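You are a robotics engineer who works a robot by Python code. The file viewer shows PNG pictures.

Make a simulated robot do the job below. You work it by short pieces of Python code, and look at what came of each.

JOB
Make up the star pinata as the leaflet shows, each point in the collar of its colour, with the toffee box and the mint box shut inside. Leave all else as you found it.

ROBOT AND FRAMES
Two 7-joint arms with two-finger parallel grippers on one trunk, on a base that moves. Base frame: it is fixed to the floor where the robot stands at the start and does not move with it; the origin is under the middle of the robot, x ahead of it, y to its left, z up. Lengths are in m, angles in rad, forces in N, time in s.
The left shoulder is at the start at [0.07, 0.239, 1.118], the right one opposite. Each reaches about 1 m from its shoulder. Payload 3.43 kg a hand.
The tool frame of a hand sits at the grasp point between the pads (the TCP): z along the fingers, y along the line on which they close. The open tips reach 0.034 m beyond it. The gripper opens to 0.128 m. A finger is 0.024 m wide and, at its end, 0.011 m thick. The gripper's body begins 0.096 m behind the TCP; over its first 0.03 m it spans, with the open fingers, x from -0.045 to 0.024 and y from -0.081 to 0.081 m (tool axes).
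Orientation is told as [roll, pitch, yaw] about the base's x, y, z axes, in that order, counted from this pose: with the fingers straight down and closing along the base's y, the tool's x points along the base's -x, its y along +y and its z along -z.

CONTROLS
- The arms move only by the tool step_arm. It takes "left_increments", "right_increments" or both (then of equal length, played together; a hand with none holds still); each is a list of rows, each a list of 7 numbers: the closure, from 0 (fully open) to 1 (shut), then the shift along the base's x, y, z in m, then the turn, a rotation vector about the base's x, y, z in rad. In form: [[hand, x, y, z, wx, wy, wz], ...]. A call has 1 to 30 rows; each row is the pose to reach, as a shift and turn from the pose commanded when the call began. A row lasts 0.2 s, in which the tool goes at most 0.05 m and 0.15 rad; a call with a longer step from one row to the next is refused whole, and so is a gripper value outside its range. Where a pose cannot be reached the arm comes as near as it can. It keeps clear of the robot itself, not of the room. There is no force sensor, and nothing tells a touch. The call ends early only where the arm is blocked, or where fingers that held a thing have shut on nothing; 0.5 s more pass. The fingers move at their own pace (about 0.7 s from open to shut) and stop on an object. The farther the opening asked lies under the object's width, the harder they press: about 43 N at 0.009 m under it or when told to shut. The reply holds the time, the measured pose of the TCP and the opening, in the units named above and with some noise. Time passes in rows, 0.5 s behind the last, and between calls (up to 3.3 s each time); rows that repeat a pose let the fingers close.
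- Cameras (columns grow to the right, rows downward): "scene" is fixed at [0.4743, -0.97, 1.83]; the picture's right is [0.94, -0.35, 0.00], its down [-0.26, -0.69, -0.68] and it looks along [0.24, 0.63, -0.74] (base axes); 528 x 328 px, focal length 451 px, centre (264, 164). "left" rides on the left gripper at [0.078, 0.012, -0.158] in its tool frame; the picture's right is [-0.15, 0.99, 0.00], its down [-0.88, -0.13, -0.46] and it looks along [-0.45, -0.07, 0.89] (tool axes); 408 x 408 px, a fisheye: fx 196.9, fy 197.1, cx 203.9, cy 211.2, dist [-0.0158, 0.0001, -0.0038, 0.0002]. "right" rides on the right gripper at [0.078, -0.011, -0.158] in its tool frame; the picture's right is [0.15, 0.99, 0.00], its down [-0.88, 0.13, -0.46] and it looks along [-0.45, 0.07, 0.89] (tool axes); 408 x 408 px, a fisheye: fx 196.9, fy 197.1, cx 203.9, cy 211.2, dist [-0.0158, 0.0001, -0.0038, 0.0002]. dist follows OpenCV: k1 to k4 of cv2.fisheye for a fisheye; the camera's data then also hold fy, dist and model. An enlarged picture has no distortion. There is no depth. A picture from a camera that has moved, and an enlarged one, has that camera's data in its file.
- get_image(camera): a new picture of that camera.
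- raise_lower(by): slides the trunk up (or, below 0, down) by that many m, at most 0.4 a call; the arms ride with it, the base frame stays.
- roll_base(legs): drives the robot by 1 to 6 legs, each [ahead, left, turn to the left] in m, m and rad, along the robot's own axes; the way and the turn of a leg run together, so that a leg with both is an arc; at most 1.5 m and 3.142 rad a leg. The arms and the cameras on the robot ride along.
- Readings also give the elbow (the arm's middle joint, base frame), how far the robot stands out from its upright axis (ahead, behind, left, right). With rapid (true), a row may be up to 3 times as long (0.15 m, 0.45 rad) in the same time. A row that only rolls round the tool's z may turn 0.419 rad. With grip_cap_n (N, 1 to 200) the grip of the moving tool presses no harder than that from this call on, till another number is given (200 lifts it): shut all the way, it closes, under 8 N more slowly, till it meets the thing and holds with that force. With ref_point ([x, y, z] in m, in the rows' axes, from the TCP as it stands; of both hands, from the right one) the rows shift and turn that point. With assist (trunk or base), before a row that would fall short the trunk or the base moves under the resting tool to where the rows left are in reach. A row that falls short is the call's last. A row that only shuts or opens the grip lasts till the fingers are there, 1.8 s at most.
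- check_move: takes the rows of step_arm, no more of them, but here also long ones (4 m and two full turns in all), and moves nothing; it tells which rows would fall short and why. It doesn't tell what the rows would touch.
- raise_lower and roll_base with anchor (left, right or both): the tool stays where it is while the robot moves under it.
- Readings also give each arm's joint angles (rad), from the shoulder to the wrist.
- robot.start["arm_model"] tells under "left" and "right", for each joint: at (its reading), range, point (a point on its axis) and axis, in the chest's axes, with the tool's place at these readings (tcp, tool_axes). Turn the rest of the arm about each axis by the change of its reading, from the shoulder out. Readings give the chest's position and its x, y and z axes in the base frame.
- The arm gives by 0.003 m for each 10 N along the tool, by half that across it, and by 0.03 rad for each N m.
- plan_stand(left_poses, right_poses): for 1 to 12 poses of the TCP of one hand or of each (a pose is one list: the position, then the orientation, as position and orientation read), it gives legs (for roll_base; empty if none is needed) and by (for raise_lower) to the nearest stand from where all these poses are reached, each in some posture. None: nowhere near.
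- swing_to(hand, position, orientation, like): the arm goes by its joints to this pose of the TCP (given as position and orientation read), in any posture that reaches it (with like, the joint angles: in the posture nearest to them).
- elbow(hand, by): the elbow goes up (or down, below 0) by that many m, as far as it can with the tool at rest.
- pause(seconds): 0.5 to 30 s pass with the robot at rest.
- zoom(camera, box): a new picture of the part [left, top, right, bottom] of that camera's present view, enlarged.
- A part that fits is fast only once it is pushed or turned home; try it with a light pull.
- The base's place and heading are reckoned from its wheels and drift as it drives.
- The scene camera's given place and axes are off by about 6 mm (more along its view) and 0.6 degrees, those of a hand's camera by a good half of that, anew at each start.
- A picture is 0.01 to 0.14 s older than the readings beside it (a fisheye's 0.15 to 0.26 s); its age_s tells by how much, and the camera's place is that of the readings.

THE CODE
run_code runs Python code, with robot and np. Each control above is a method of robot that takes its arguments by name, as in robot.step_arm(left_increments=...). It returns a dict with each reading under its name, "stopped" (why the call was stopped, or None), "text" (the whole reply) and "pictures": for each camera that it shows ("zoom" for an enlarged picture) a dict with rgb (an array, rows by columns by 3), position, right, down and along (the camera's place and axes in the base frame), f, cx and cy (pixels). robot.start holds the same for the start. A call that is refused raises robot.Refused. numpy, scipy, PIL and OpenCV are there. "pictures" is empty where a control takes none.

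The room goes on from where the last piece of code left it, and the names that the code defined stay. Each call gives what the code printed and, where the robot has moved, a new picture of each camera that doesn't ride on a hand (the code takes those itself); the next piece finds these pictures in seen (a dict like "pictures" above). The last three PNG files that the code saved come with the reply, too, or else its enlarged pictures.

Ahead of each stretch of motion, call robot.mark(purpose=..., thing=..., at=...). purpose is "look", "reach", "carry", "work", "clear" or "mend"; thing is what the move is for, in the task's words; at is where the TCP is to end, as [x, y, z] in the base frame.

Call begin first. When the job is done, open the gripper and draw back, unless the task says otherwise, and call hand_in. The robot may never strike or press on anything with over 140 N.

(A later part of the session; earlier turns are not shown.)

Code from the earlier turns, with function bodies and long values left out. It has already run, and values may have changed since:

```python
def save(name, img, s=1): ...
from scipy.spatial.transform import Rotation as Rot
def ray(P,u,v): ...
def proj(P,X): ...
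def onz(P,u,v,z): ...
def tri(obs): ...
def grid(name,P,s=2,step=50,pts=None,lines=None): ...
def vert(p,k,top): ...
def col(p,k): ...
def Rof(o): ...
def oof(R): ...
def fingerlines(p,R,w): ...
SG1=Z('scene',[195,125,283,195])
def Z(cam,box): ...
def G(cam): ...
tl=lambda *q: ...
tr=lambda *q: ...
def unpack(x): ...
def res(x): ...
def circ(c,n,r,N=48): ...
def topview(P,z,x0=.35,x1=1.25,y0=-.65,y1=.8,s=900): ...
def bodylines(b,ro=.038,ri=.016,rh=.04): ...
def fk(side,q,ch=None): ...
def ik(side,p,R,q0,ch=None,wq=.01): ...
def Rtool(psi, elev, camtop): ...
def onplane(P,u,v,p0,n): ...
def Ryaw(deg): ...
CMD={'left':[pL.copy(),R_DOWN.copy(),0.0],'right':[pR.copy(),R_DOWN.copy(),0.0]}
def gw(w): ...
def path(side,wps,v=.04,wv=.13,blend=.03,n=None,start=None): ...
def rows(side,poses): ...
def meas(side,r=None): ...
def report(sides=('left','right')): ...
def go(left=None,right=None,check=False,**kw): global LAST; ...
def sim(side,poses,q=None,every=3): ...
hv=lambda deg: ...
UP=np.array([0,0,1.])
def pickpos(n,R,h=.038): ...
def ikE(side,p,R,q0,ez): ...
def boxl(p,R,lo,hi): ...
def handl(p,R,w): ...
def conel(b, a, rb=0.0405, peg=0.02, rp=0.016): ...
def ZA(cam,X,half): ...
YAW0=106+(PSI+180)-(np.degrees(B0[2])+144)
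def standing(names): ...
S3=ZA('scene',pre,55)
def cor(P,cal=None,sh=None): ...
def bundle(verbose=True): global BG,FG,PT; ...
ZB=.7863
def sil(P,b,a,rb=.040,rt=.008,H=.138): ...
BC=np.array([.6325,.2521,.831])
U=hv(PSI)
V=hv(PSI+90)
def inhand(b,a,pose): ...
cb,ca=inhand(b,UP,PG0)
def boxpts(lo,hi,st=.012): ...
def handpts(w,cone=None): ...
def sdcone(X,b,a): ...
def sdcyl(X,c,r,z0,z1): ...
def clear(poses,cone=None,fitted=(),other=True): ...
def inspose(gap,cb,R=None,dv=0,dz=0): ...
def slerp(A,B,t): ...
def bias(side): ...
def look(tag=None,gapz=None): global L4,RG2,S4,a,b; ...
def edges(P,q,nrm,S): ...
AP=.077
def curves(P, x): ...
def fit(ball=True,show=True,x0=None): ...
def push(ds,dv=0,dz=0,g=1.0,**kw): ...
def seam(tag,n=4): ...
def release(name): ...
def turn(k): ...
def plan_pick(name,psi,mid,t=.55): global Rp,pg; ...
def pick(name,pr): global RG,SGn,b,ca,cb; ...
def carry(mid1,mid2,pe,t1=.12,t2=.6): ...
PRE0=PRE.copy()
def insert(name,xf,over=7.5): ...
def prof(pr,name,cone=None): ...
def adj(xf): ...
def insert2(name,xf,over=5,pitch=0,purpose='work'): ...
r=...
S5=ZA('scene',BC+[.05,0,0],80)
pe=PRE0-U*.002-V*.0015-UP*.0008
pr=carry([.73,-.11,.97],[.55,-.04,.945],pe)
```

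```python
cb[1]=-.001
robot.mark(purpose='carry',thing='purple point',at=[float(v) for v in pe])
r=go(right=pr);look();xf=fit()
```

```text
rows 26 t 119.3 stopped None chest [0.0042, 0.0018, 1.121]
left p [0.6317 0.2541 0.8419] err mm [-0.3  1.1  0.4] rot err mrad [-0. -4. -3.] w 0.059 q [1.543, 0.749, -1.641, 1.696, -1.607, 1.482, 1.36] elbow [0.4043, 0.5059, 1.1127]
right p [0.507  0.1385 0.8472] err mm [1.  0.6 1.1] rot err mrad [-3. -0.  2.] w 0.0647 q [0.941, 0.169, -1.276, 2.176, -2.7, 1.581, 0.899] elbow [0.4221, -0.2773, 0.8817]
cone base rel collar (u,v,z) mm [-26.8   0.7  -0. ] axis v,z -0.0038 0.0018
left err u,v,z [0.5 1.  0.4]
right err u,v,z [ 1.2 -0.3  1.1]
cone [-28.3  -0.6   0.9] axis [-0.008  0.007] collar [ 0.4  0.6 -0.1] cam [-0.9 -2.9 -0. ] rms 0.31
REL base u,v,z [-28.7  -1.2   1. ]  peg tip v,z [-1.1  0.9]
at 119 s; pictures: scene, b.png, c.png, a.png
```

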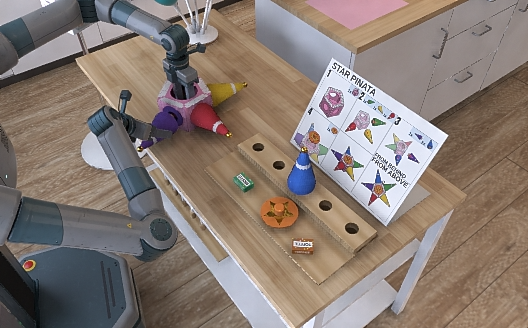

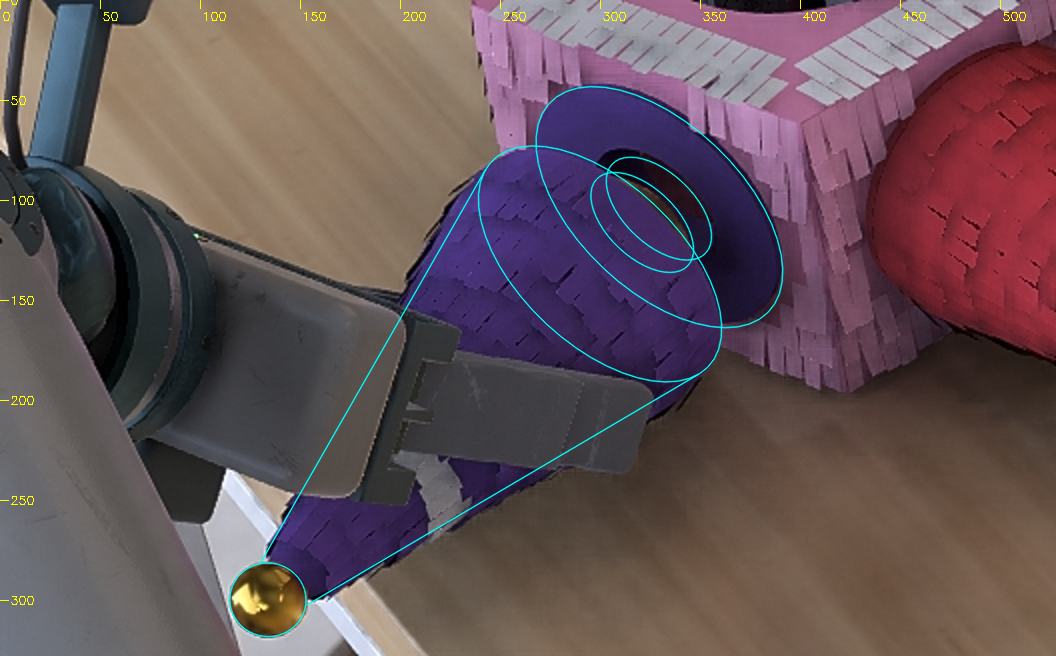

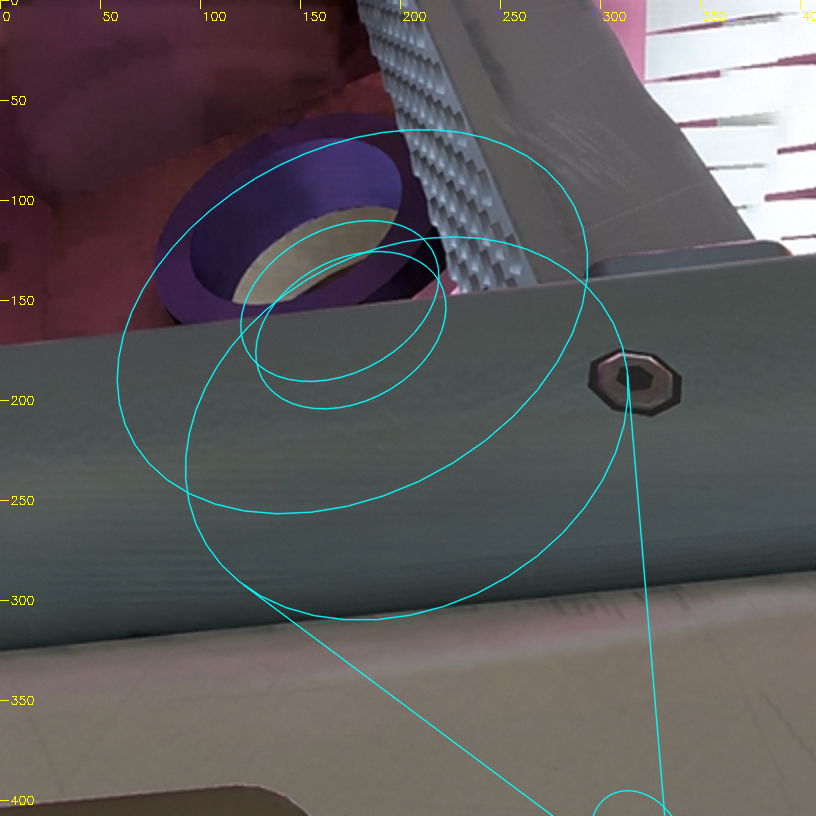

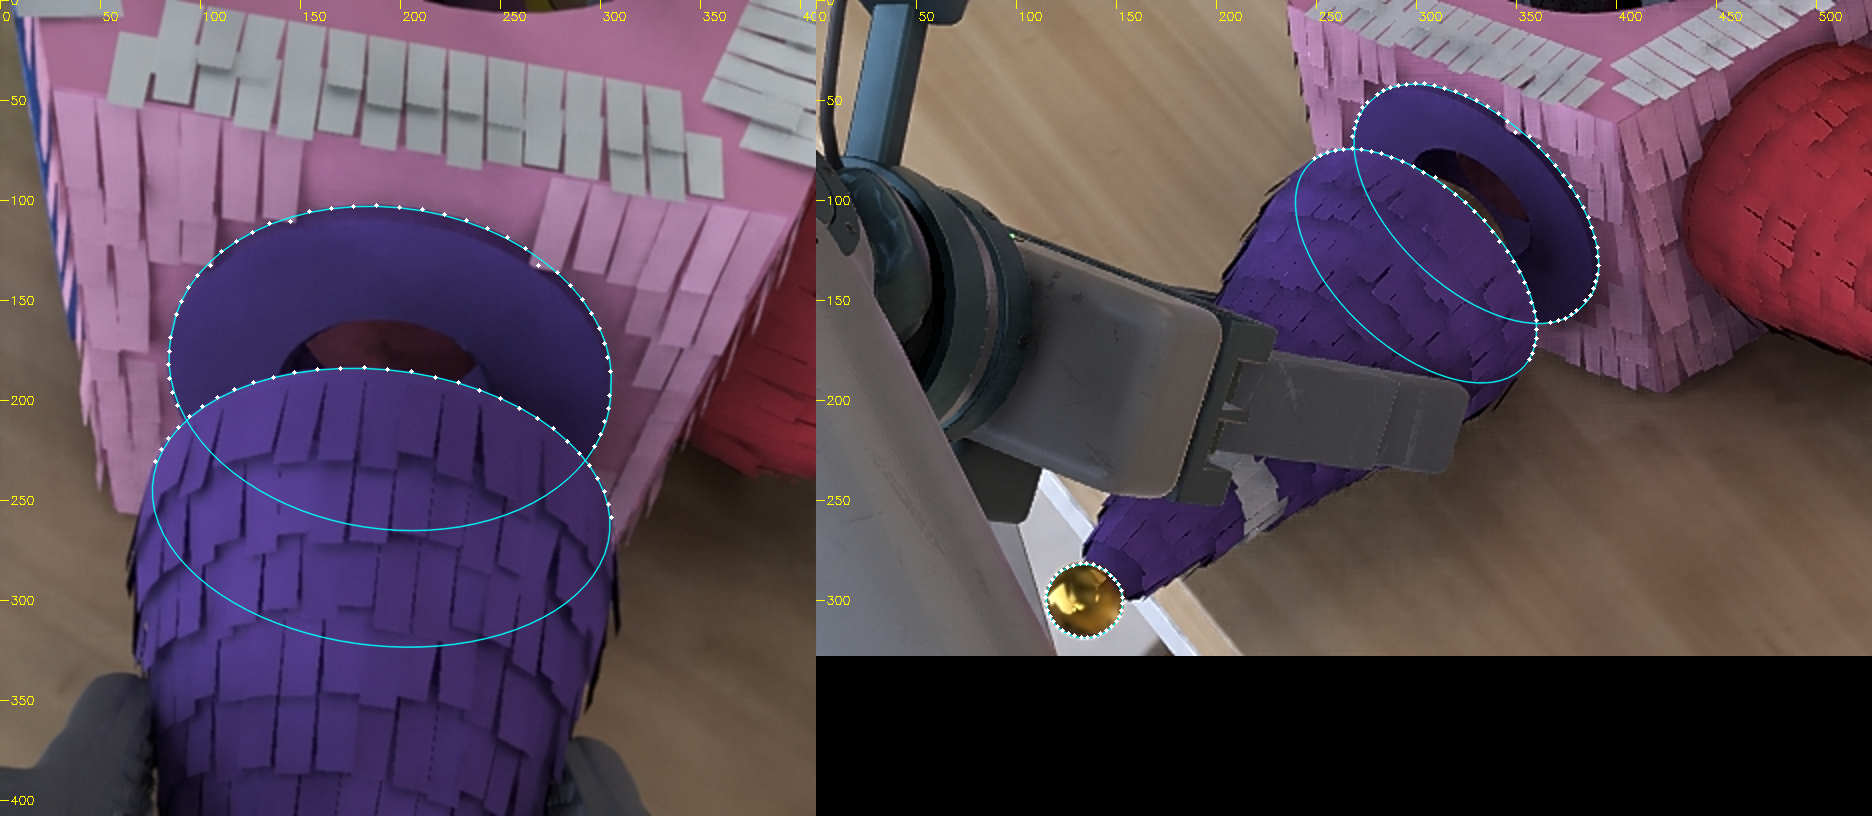

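```python
insert2('purple',adj(xf),over=10)
```

```text
rows 8 t 121.4 stopped None chest [0.004, 0.0017, 1.1206]
left p [0.6352 0.2577 0.8422] err mm [3.2 4.7 0.7] rot err mrad [-0. -4.  2.] w 0.059 q [1.543, 0.75, -1.637, 1.681, -1.606, 1.484, 1.347] elbow [0.4033, 0.5081, 1.1113]
right p [0.5299 0.1616 0.8464] err mm [-4.5 -3.4  1. ] rot err mrad [-10.   9.  10.] w 0.0646 q [0.976, 0.127, -1.272, 2.068, -2.667, 1.531, 0.871] elbow [0.4291, -0.2615, 0.8904]
left err u,v,z [5.5 1.4 0.7]
right err u,v,z [-5.6  0.5  1. ]
at 121 s; pictures: scene, s.png
```

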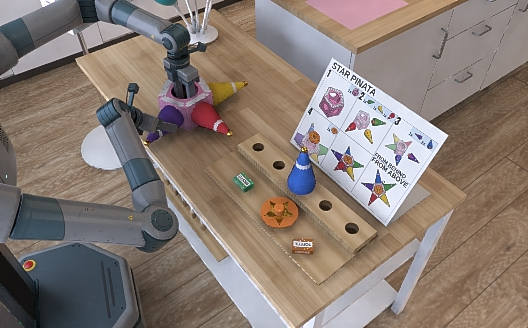

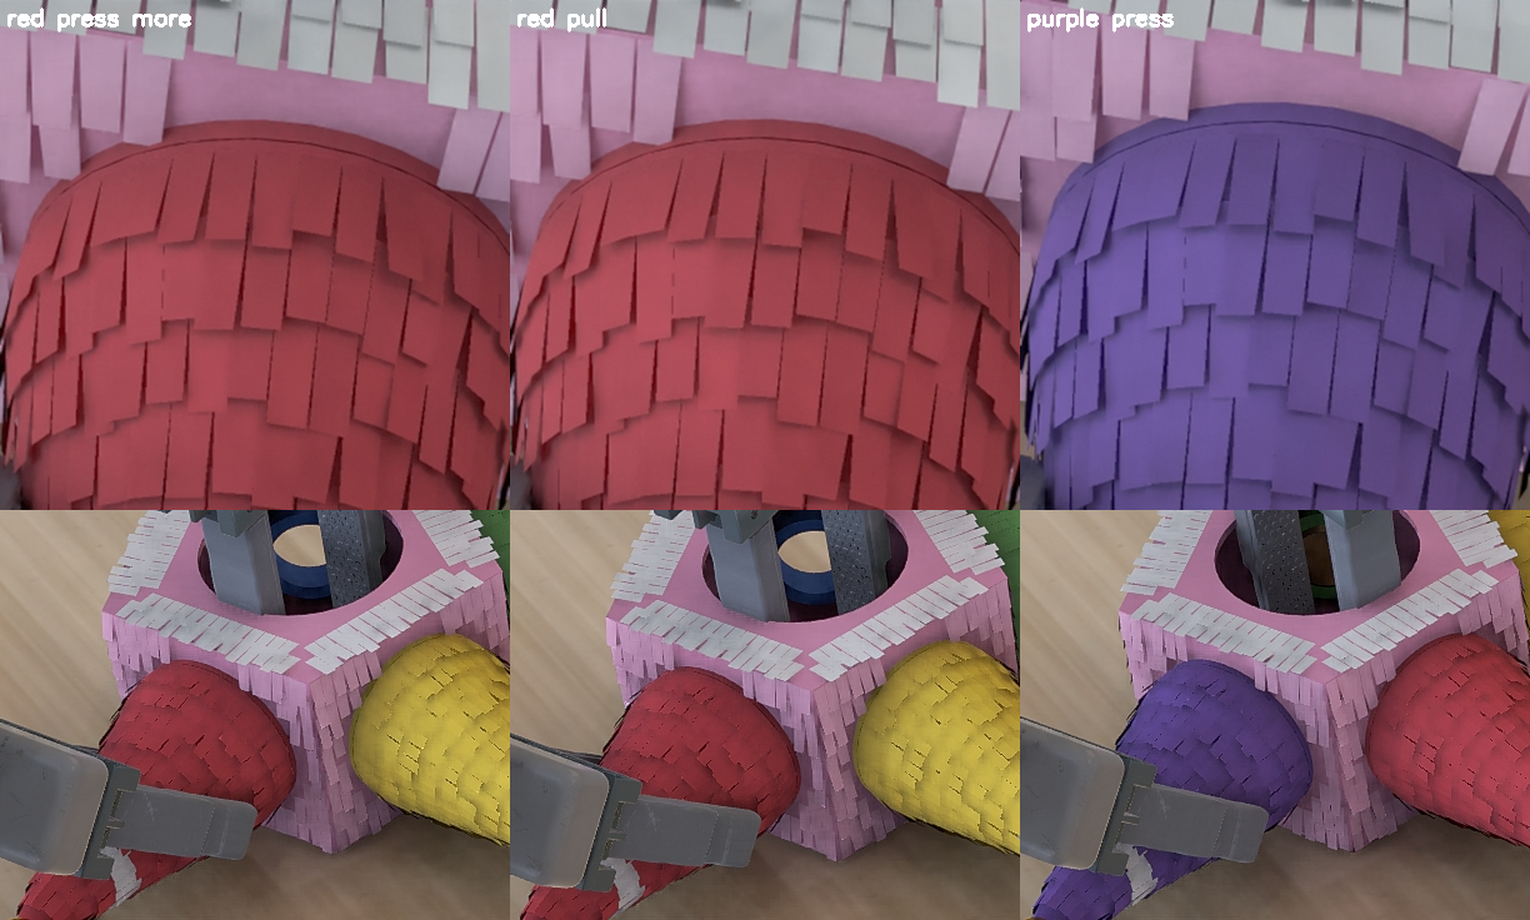

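```python
push([-6,-10,-13]);seam('purple pull',2)
```

```text
rows 3 t 124.5 stopped None chest [0.0038, 0.0027, 1.1216]
left p [0.632  0.2544 0.842 ] err mm [0.  1.4 0.5] rot err mrad [-4. -1. -1.] w 0.059 q [1.543, 0.747, -1.639, 1.695, -1.604, 1.484, 1.358] elbow [0.4061, 0.5089, 1.1106]
right p [0.5265 0.1576 0.8463] err mm [1.8 1.3 0.9] rot err mrad [ 1. -3.  4.] w 0.0647 q [0.963, 0.138, -1.278, 2.093, -2.691, 1.532, 0.881] elbow [0.4273, -0.2705, 0.8872]
left err u,v,z [0.9 1.  0.5]
right err u,v,z [ 2.2 -0.2  0.9]
at 125 s; pictures: scene, s.png
```

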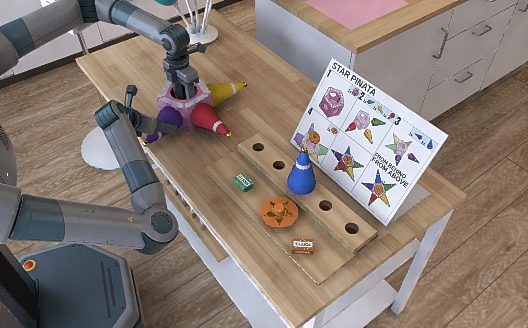

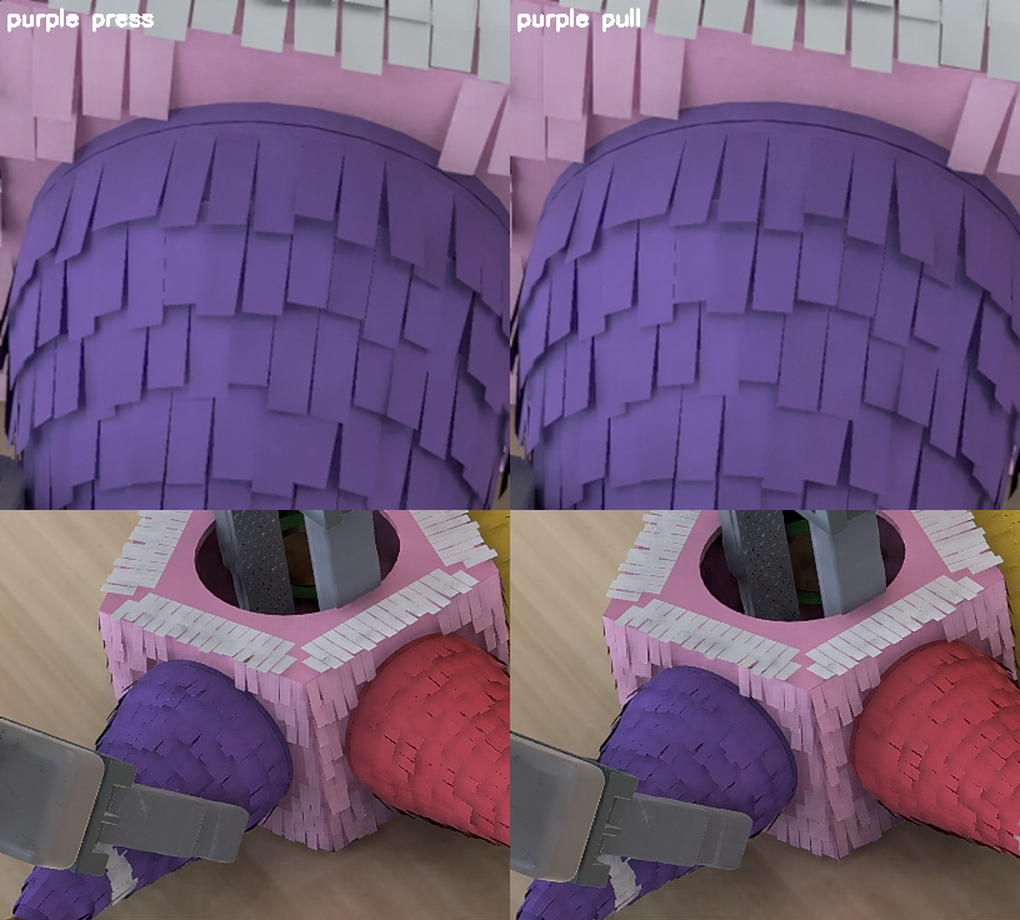

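```python
r=release('purple')
c=go(left=path('left',[([.632,.253,.8415],Ryaw(YAW0+72*4),None)],wv=.14),check=True)
if not r['stopped'] and 'every row' in c['text']: r=turn(4)
pr=plan_pick('blue',3,[.60,-.14,.98]);clear(pr[:-1],fitted=[294,6,150]);go(right=pr,check=True)
S5=ZA('scene',BC+[.02,0,0],90);grid('a.png',cor(S5),lines=[circ(BC-U*AP,U,.04)]+sum([sil(S5,BC+hv(z)*AP,hv(z)) for z in (294,6,150)],[]))
```

```text
rows 6 t 126.5 stopped None chest [0.0041, 0.001, 1.1223]
left p [0.6319 0.2542 0.842 ] err mm [-0.1  1.2  0.5] rot err mrad [-3. -3. -1.] w 0.059 q [1.541, 0.747, -1.639, 1.695, -1.606, 1.482, 1.358] elbow [0.4071, 0.5061, 1.1126]
right p [0.4962 0.1323 0.9352] err mm [-2.5 -0.6 -0.2] rot err mrad [1. 0. 1.] w 0.0947 q [1.129, 0.136, -1.21, 2.253, -2.508, 1.714, 1.007] elbow [0.4656, -0.265, 0.9485]
11 every row is in reach
rows 9 t 128.9 stopped None chest [0.0052, 0.0012, 1.1183]
left p [0.632  0.2542 0.842 ] err mm [0.  1.2 0.5] rot err mrad [ 2. -2. -4.] w 0.059 q [1.538, 0.749, -1.623, 1.696, -1.611, 1.496, 2.616] elbow [0.4081, 0.507, 1.1082]
right p [0.4966 0.132  0.9355] err mm [-2.1 -0.9  0.1] rot err mrad [-1. -1.  1.] w 0.0947 q [1.134, 0.134, -1.203, 2.253, -2.498, 1.717, 1.007] elbow [0.4614, -0.2675, 0.9476]
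{'blue': (0.006, 23), 'table': (0.061, 23), 'lid': (0.04, 22), 'body': (0.086, 0), 'boxes': (0.096, 23), 'lhand': (0.039, 0), 'leaflet': (0.09, 23), 'fit294': (0.109, 0), 'fit6': (0.202, 0), 'fit150': (0.11, 0)}
26 every row is in reach
at 129 s; pictures: scene, a.png
```

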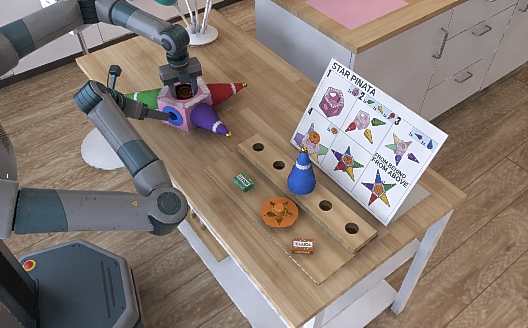

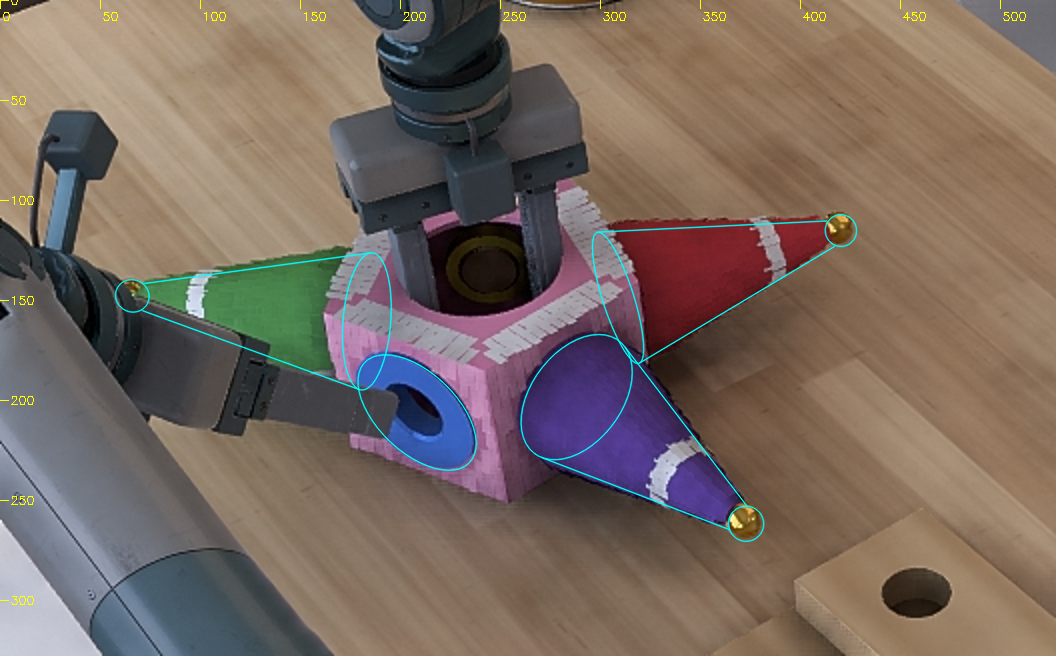

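```python
pick('blue',pr)
pe=PRE0-U*.002-V*.001-UP*.001
pr=carry([.75,-.195,.97],[.56,-.07,.945],pe);clear(pr,(cb,ca),fitted=[294,150]);go(right=pr,check=True)
```

```text
26 every row is in reach
rows 26 t 135.8 stopped None chest [0.0055, -0.0001, 1.1245]
left p [0.6329 0.253  0.8413] err mm [ 0.9  0.  -0.2] rot err mrad [-3. -4.  1.] w 0.059 q [1.529, 0.749, -1.627, 1.696, -1.618, 1.485, 2.62] elbow [0.4056, 0.5097, 1.1132]
right p [ 0.8489 -0.2029  0.8742] err mm [ 0.1  0.9 -0.9] rot err mrad [-1.  1. -2.] w 0.0653 q [1.471, 0.59, -1.627, 1.473, -2.33, 0.984, -2.051] elbow [0.4408, -0.4501, 1.0856]
[ 0.034  -0.0008  0.0559] [-0.7061 -0.0014 -0.7081]
{'table': (0.007, 25), 'lid': (0.016, 0), 'body': (0.005, 25), 'boxes': (0.067, 10), 'lhand': (0.028, 22), 'leaflet': (0.068, 0), 'fit294': (0.047, 25), 'fit150': (0.046, 25)}
26 every row is in reach
at 136 s; pictures: scene, a.png, b.png
```

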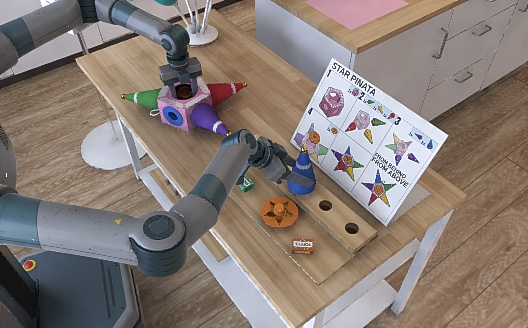

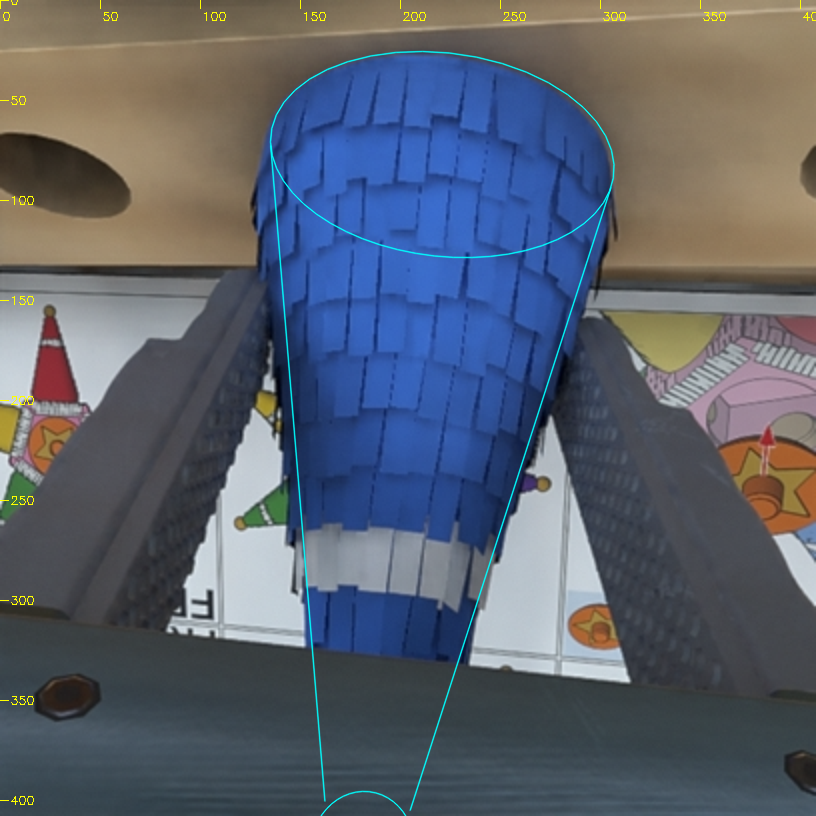

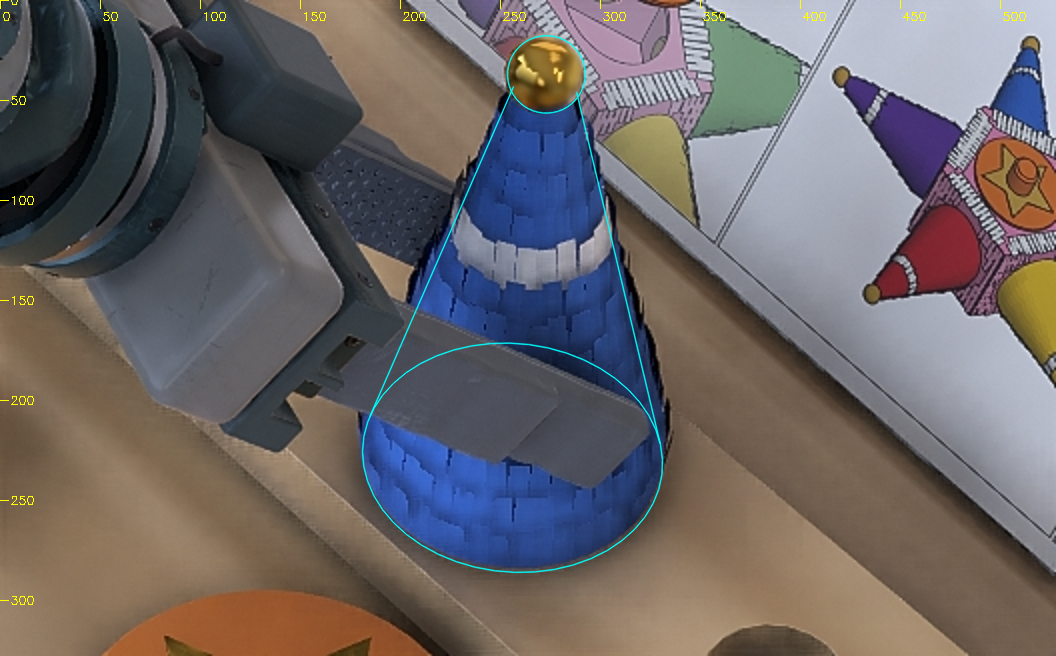

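```python
robot.mark(purpose='carry',thing='blue point',at=[float(v) for v in pe])
r=go(right=pr);look();xf=fit()
```

```text
rows 26 t 142.1 stopped None chest [0.004, 0.0014, 1.1209]
left p [0.633  0.253  0.8413] err mm [ 1.   0.  -0.2] rot err mrad [-1. -4.  3.] w 0.059 q [1.536, 0.747, -1.625, 1.695, -1.613, 1.492, 2.621] elbow [0.4066, 0.5074, 1.1058]
right p [0.5045 0.1373 0.8457] err mm [-1.1 -1.  -0.2] rot err mrad [ 2. -3.  1.] w 0.0653 q [0.949, 0.173, -1.286, 2.183, -2.702, 1.578, 0.913] elbow [0.4194, -0.2825, 0.8791]
cone base rel collar (u,v,z) mm [-31.3   1.2  -0.5] axis v,z 0.0009 -0.0022
left err u,v,z [ 0.7 -0.7 -0.2]
right err u,v,z [-1.5  0.  -0.2]
cone [-31.1  -0.3   0.8] axis [-0.011  0.003] collar [ 0.3  0.4 -0.2] cam [-1.9 -2.9  2.3] rms 0.32
REL base u,v,z [-31.4  -0.7   1. ]  peg tip v,z [-0.4  1. ]
at 142 s; pictures: scene, b.png, c.png, a.png
```

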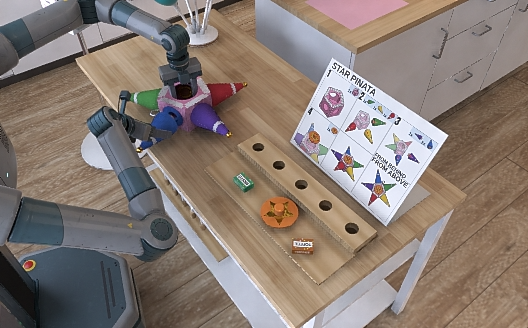

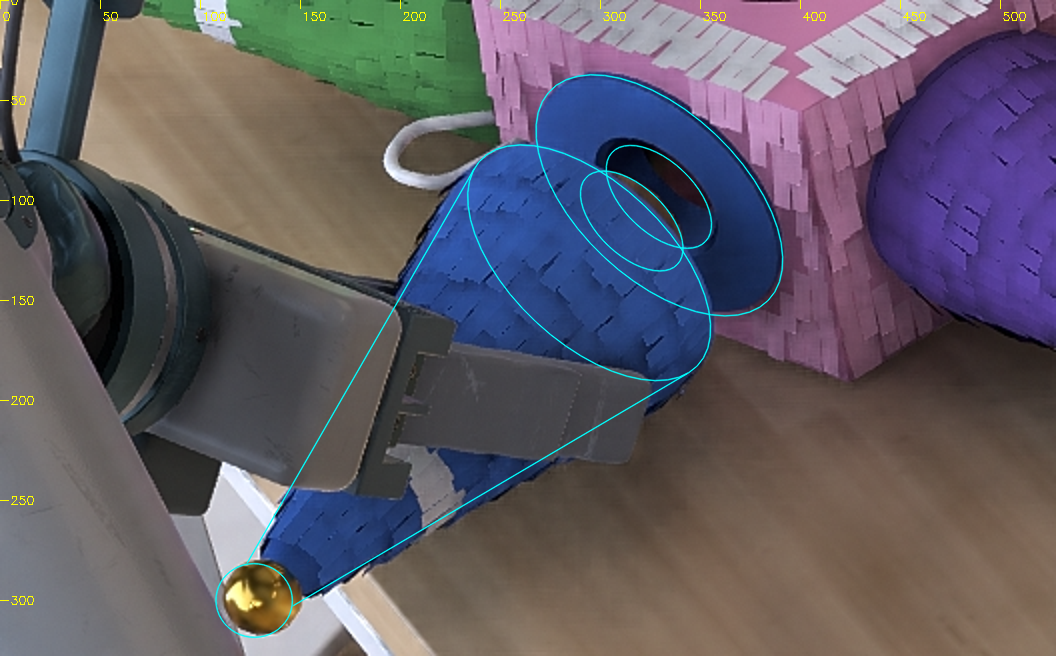

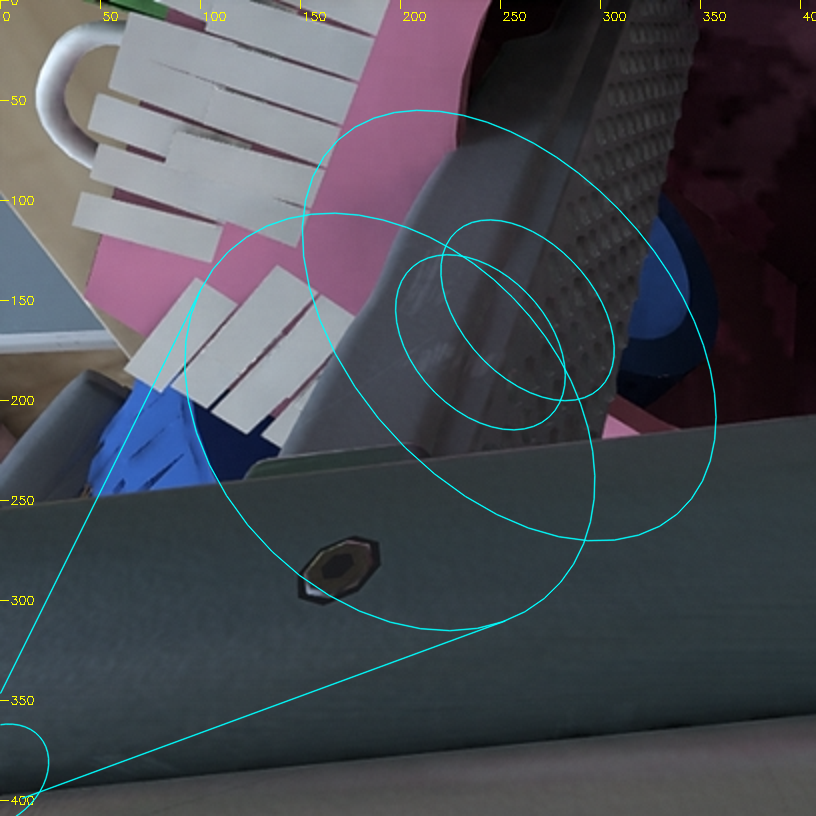

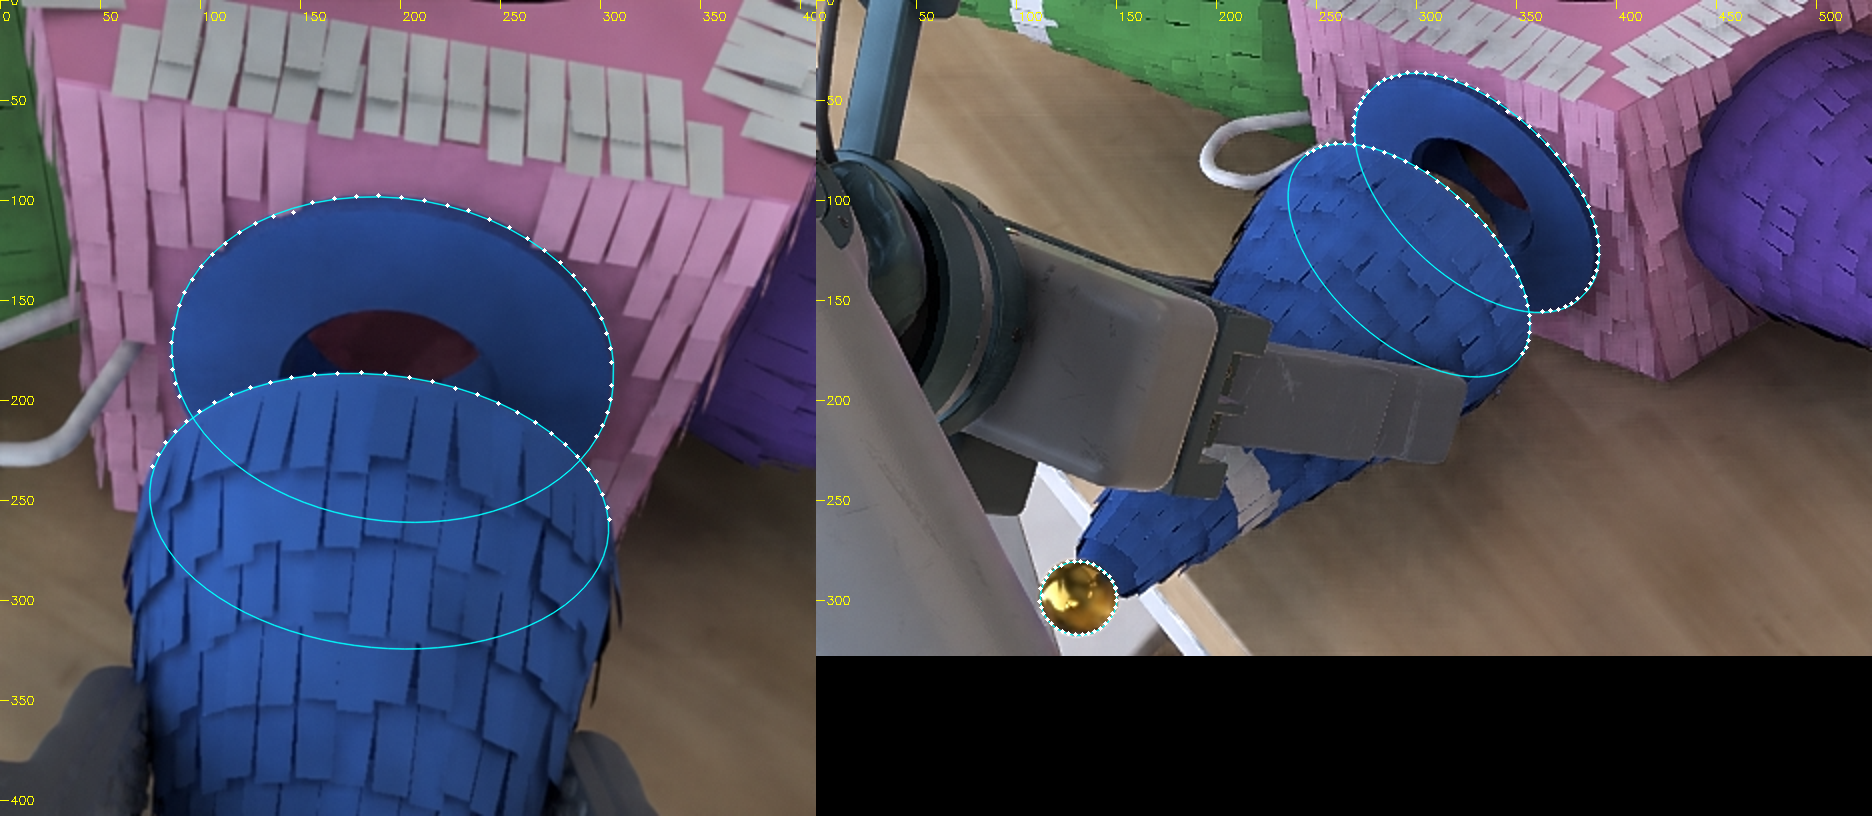

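```python
insert2('blue',adj(xf),over=10)
```

```text
rows 8 t 144.2 stopped None chest [0.004, 0.0015, 1.1207]
left p [0.6364 0.2558 0.8421] err mm [4.4 2.8 0.6] rot err mrad [-8. -4.  0.] w 0.059 q [1.534, 0.752, -1.621, 1.682, -1.606, 1.489, 2.601] elbow [0.4063, 0.5087, 1.1062]
right p [0.5324 0.1626 0.8454] err mm [-3.  -3.4  0.8] rot err mrad [-1.  1.  8.] w 0.0652 q [0.972, 0.126, -1.274, 2.066, -2.683, 1.524, 0.874] elbow [0.4298, -0.2632, 0.8876]
left err u,v,z [ 5.1 -0.9  0.6]
right err u,v,z [-4.5 -0.5  0.8]
at 144 s; pictures: scene, s.png
```

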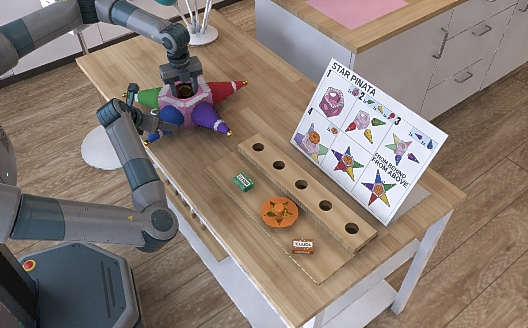

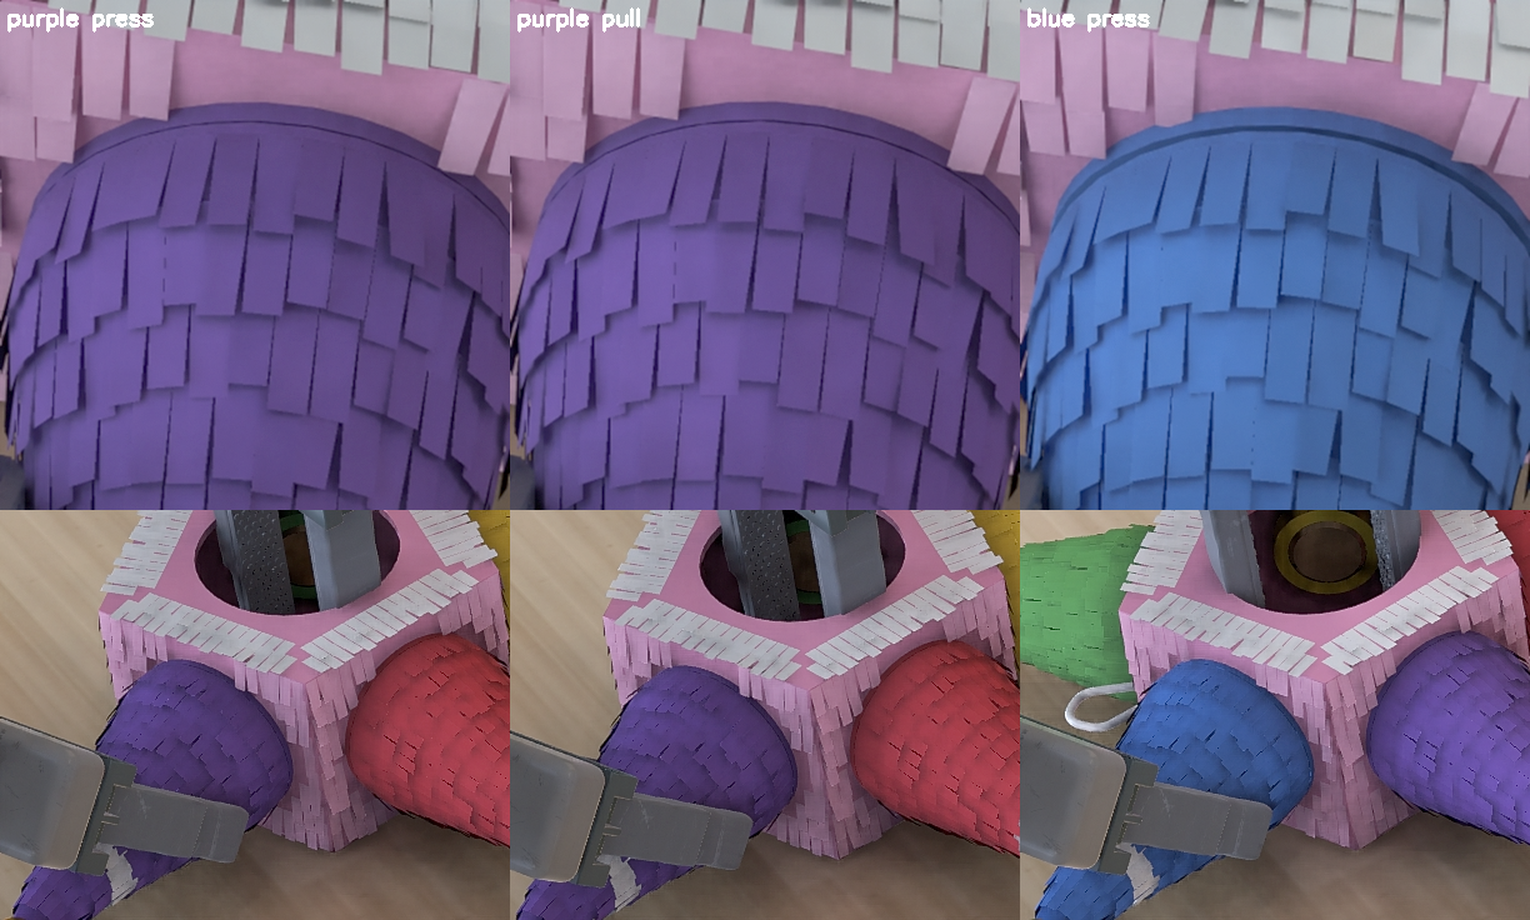

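```python
seam('blue wait',3);push([1.5,3,4],dz=.7);seam('blue press more',3)
```

```text
left err u,v,z [ 5.1 -0.9  0.6]
right err u,v,z [-4.5 -0.5  0.8]
rows 3 t 147.8 stopped None chest [0.0042, 0.0013, 1.122]
left p [0.6357 0.2582 0.8428] err mm [3.7 5.2 1.3] rot err mrad [-7. -2.  3.] w 0.059 q [1.532, 0.752, -1.621, 1.677, -1.606, 1.489, 2.597] elbow [0.405, 0.5075, 1.1063]
right p [0.5319 0.1634 0.8465] err mm [-6.4 -5.3  1.2] rot err mrad [-7.  4.  9.] w 0.0654 q [0.976, 0.122, -1.274, 2.059, -2.676, 1.524, 0.871] elbow [0.433, -0.2591, 0.8896]
left err u,v,z [6.2 1.4 1.3]
right err u,v,z [-8.3  0.4  1.2]
at 148 s; pictures: scene, s.png
```

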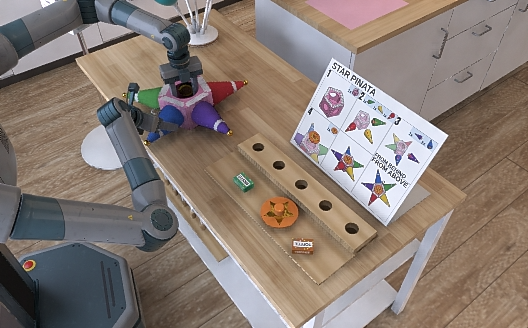

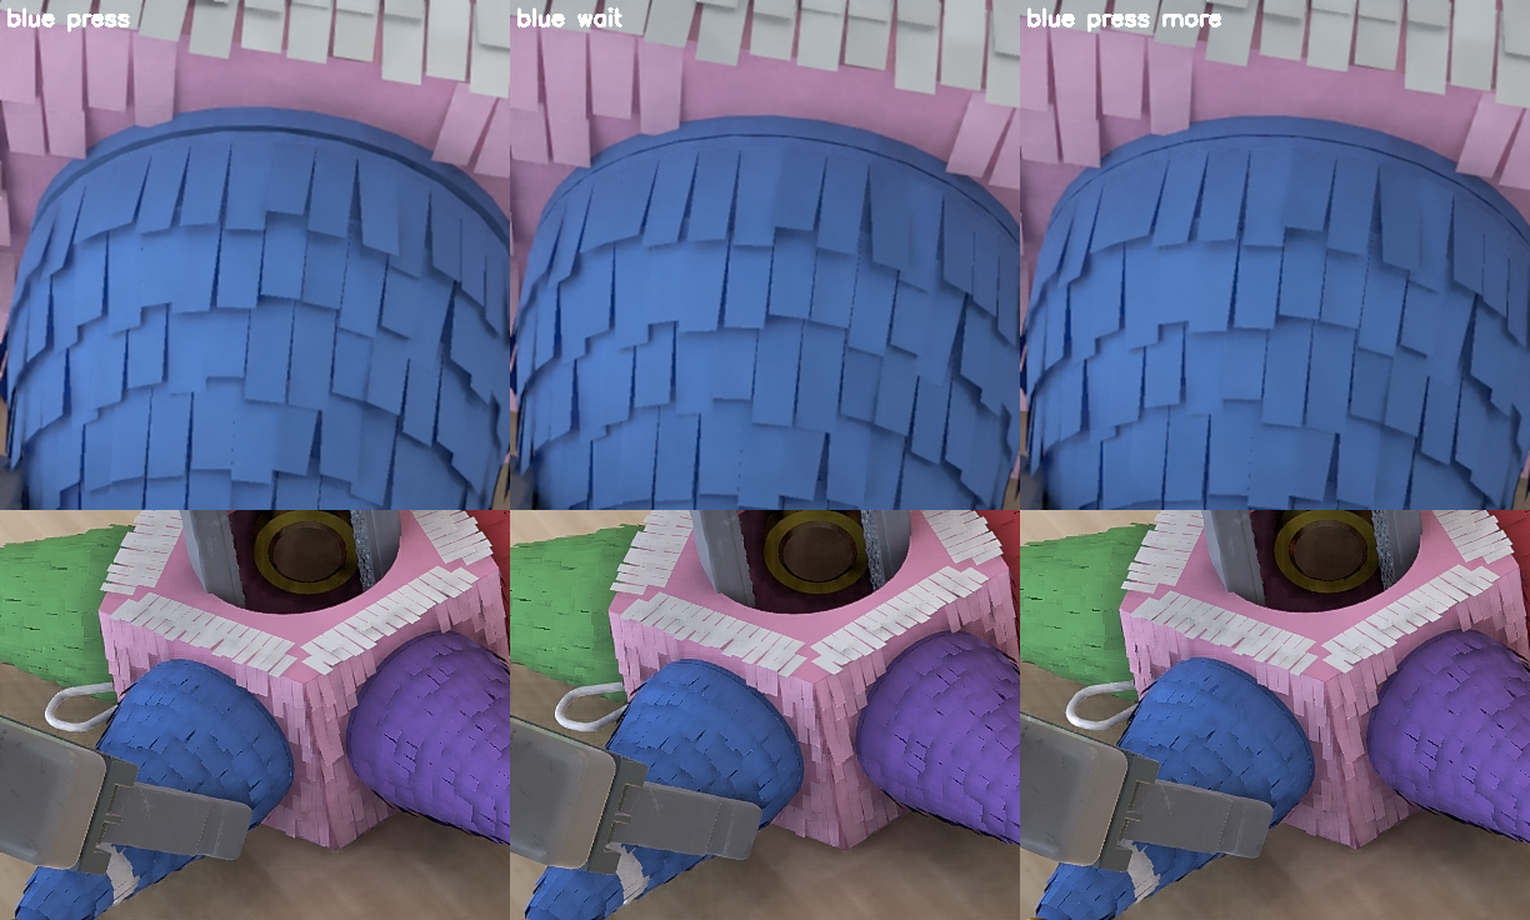

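```python
push([-7,-13,-17]);seam('blue pull',2)
```

```text
rows 3 t 150.8 stopped None chest [0.0044, 0.0021, 1.1216]
left p [0.6324 0.2553 0.8427] err mm [0.4 2.3 1.2] rot err mrad [-13.   5.  -3.] w 0.059 q [1.532, 0.75, -1.621, 1.691, -1.602, 1.491, 2.611] elbow [0.4028, 0.5079, 1.1086]
right p [0.5273 0.1592 0.8449] err mm [ 1.6  1.9 -0.4] rot err mrad [ 1. -4.  2.] w 0.0657 q [0.965, 0.134, -1.276, 2.089, -2.693, 1.532, 0.881] elbow [0.4251, -0.2662, 0.8855]
left err u,v,z [1.8 1.4 1.2]
right err u,v,z [ 2.5  0.4 -0.4]
at 151 s; pictures: scene, s.png
```

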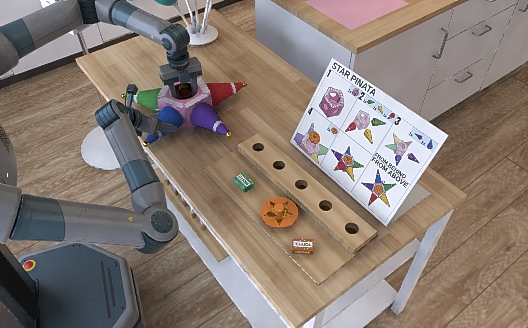

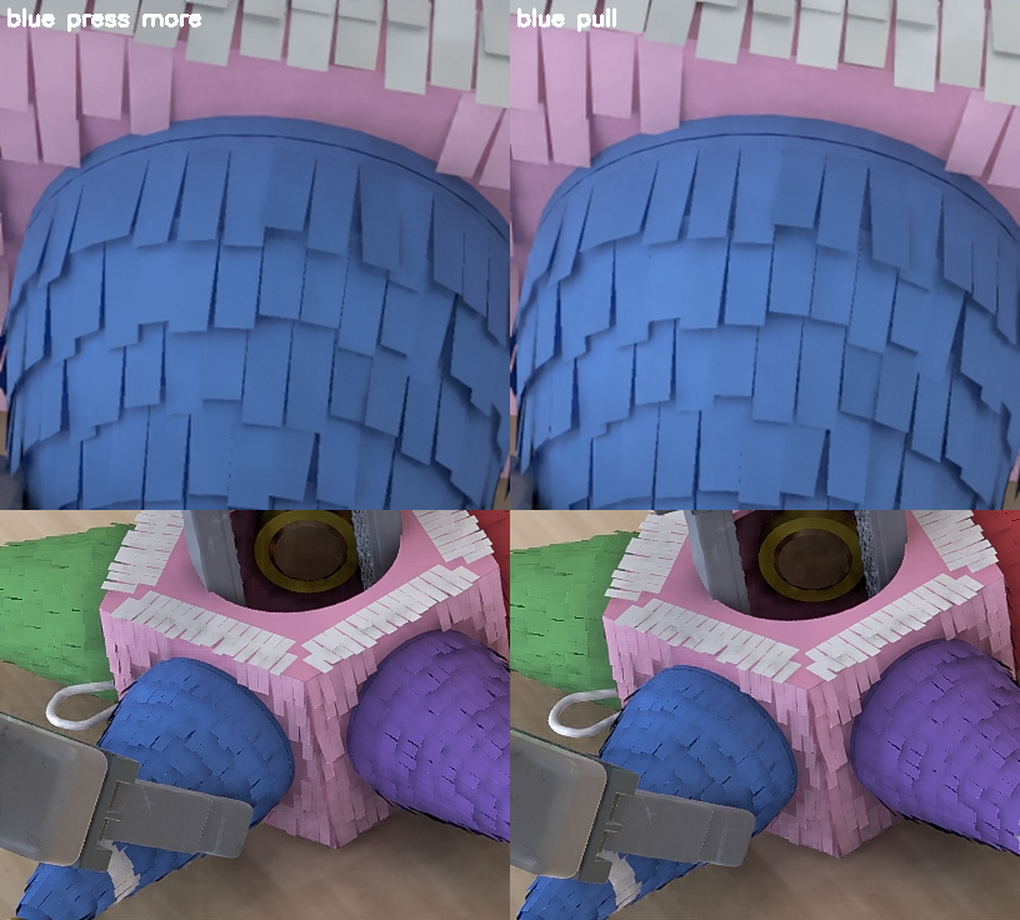

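```python
def release(name,w=.095):
    p0,R0_,_=CMD['right'];pe=p0-U*.035+UP*.09
    first=[[p0,R0_,gw(w)]]
    pr=first+path('right',[(pe,None,None)],start=first[0],v=.04)
    robot.mark(purpose='clear',thing=name+' point',at=[float(v) for v in pe]);return go(right=pr)
r=release('blue',.086)
SM=Z('scene',[225,160,325,260])
def boxfit(P,uv,h=.021):
    c=np.array([onz(cor(P),*q,ZB+h) for q in uv]);d=c[1]-c[0]+c[2]-c[3];print(c.mean(0),np.degrees(np.arctan2(d[1],d[0])),np.linalg.norm(c-np.roll(c,1,0),axis=1));return c.mean(0),np.degrees(np.arctan2(d[1],d[0]))
MC,MA=boxfit(SG1,[(290,298),(237,246),(281,220),(334,271)],.02)
TC,TA=boxfit(S3,[(361,226.5),(462.5,231),(463,285),(360,280)],.022)
TC=(TC+np.mean([PT['t%d'%i] for i in (1,2,3,4)],0))/2;print(TC)
Rz=lambda d:Rot.from_euler('z',d,degrees=True).as_matrix()
LC=np.array([*PT['knob'][:2],.8023])
Ls=boxl(np.r_[MC[:2],ZB],Rz(MA),[-.028,-.017,0],[.028,.017,.02])+boxl(np.r_[TC[:2],ZB],Rz(TA),[-.028,-.017,0],[.028,.017,.022])+[circ(LC,UP,.054),circ(LC+UP*.02,UP,.015)]
grid('a.png',cor(SM),s=3,lines=Ls)
pt=np.r_[TC[:2],ZB+.038]
for yaw in (TA,TA+180):
    print(yaw);pr=path('right',[(pt+UP*.08,Ryaw(yaw),gw(.06)),(pt,None,None)]);go(right=pr,check=True);q=sim('right',pr,every=8)
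    for y2 in (yaw,yaw+50):
        sim('right',path('right',[(pt+UP*.14,None,None),([*BC[:2],.97],Ryaw(y2),None),([*BC[:2],.845],None,None)],start=pr[-1]),q=q,every=99)
```

```text
rows 6 t 152.7 stopped None chest [0.0041, 0.0017, 1.1218]
left p [0.6324 0.2555 0.8422] err mm [0.4 2.5 0.7] rot err mrad [-14.   7.   1.] w 0.059 q [1.531, 0.749, -1.62, 1.686, -1.599, 1.491, 2.608] elbow [0.4056, 0.508, 1.1048]
right p [0.4993 0.136  0.9354] err mm [-0.4  2.1  0.1] rot err mrad [-0. -5.  1.] w 0.0864 q [1.136, 0.129, -1.215, 2.244, -2.508, 1.707, 1.009] elbow [0.4628, -0.2638, 0.9513]
[ 0.7121 -0.1239  0.8063] 108.73975159338598 [0.0348 0.0553 0.035  0.0553]
[ 0.7869 -0.3891  0.8083] -23.524253579734104 [0.0343 0.0559 0.0345 0.0556]
[ 0.7871 -0.3888  0.8075]
-23.524253579734104
21 every row is in reach
0 [0.506 0.123 0.935] [ 1.14  0.18 -1.2   2.24 -2.46  1.66  0.95] 0.0 elb [ 0.46 -0.28  0.95]
8 [ 0.636 -0.114  0.921] [ 1.27  0.66 -1.1   1.8  -1.67  1.43 -0.66] 0.0 elb [ 0.41 -0.48  1.03]
16 [ 0.771 -0.359  0.906] [ 1.48  0.58 -1.28  0.93 -1.73  1.71 -2.3 ] 0.0001 elb [ 0.44 -0.45  1.1 ]
20 [ 0.787 -0.389  0.824] [ 1.4   0.53 -1.32  0.76 -1.79  1.58 -2.52] 0.0 elb [ 0.45 -0.43  1.07]
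0 [ 0.787 -0.389  0.838] [ 1.42  0.54 -1.32  0.77 -1.78  1.59 -2.52] 0.0 elb [ 0.45 -0.43  1.07]
25 [0.632 0.252 0.845] [ 1.5  -0.39 -1.57  0.73 -1.64  1.53 -1.61] 0.0177 elb [ 0.45 -0.04  1.09]
0 [ 0.787 -0.389  0.838] [ 1.42  0.54 -1.32  0.77 -1.78  1.59 -2.52] 0.0 elb [ 0.45 -0.43  1.07]
25 [0.632 0.252 0.845] [ 1.5  -0.39 -1.57  0.73 -1.64  1.53 -2.48] 0.0179 elb [ 0.45 -0.04  1.09]
156.4757464202659
19 every row is in reach
0 [0.506 0.122 0.935] [ 1.13  0.17 -1.19  2.24 -2.48  1.7   1.01] 0.0 elb [ 0.46 -0.28  0.95]
8 [ 0.653 -0.145  0.919] [ 1.14  0.56 -0.9   1.89 -2.07  1.78  0.96] 0.0 elb [ 0.42 -0.44  0.98]
16 [ 0.787 -0.389  0.868] [ 1.34  0.5  -0.95  0.78 -2.08  1.77  0.58] 0.0 elb [ 0.45 -0.42  1.05]
18 [ 0.787 -0.389  0.824] [ 1.29  0.49 -0.96  0.76 -2.09  1.7   0.57] 0.0 elb [ 0.45 -0.41  1.03]
0 [ 0.787 -0.389  0.838] [ 1.31  0.49 -0.96  0.77 -2.09  1.72  0.57] 0.0 elb [ 0.45 -0.42  1.04]
25 [0.632 0.252 0.845] [ 1.5  -0.39 -1.57  0.73 -1.64  1.53  1.53] 0.0178 elb [ 0.45 -0.04  1.09]
0 [ 0.787 -0.389  0.838] [ 1.31  0.49 -0.96  0.77 -2.09  1.72  0.57] 0.0 elb [ 0.45 -0.42  1.04]
25 [0.632 0.252 0.845] [ 1.5  -0.39 -1.57  0.73 -1.64  1.53  0.66] 0.0176 elb [ 0.45 -0.04  1.09]
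at 154 s; pictures: scene, a.png
```

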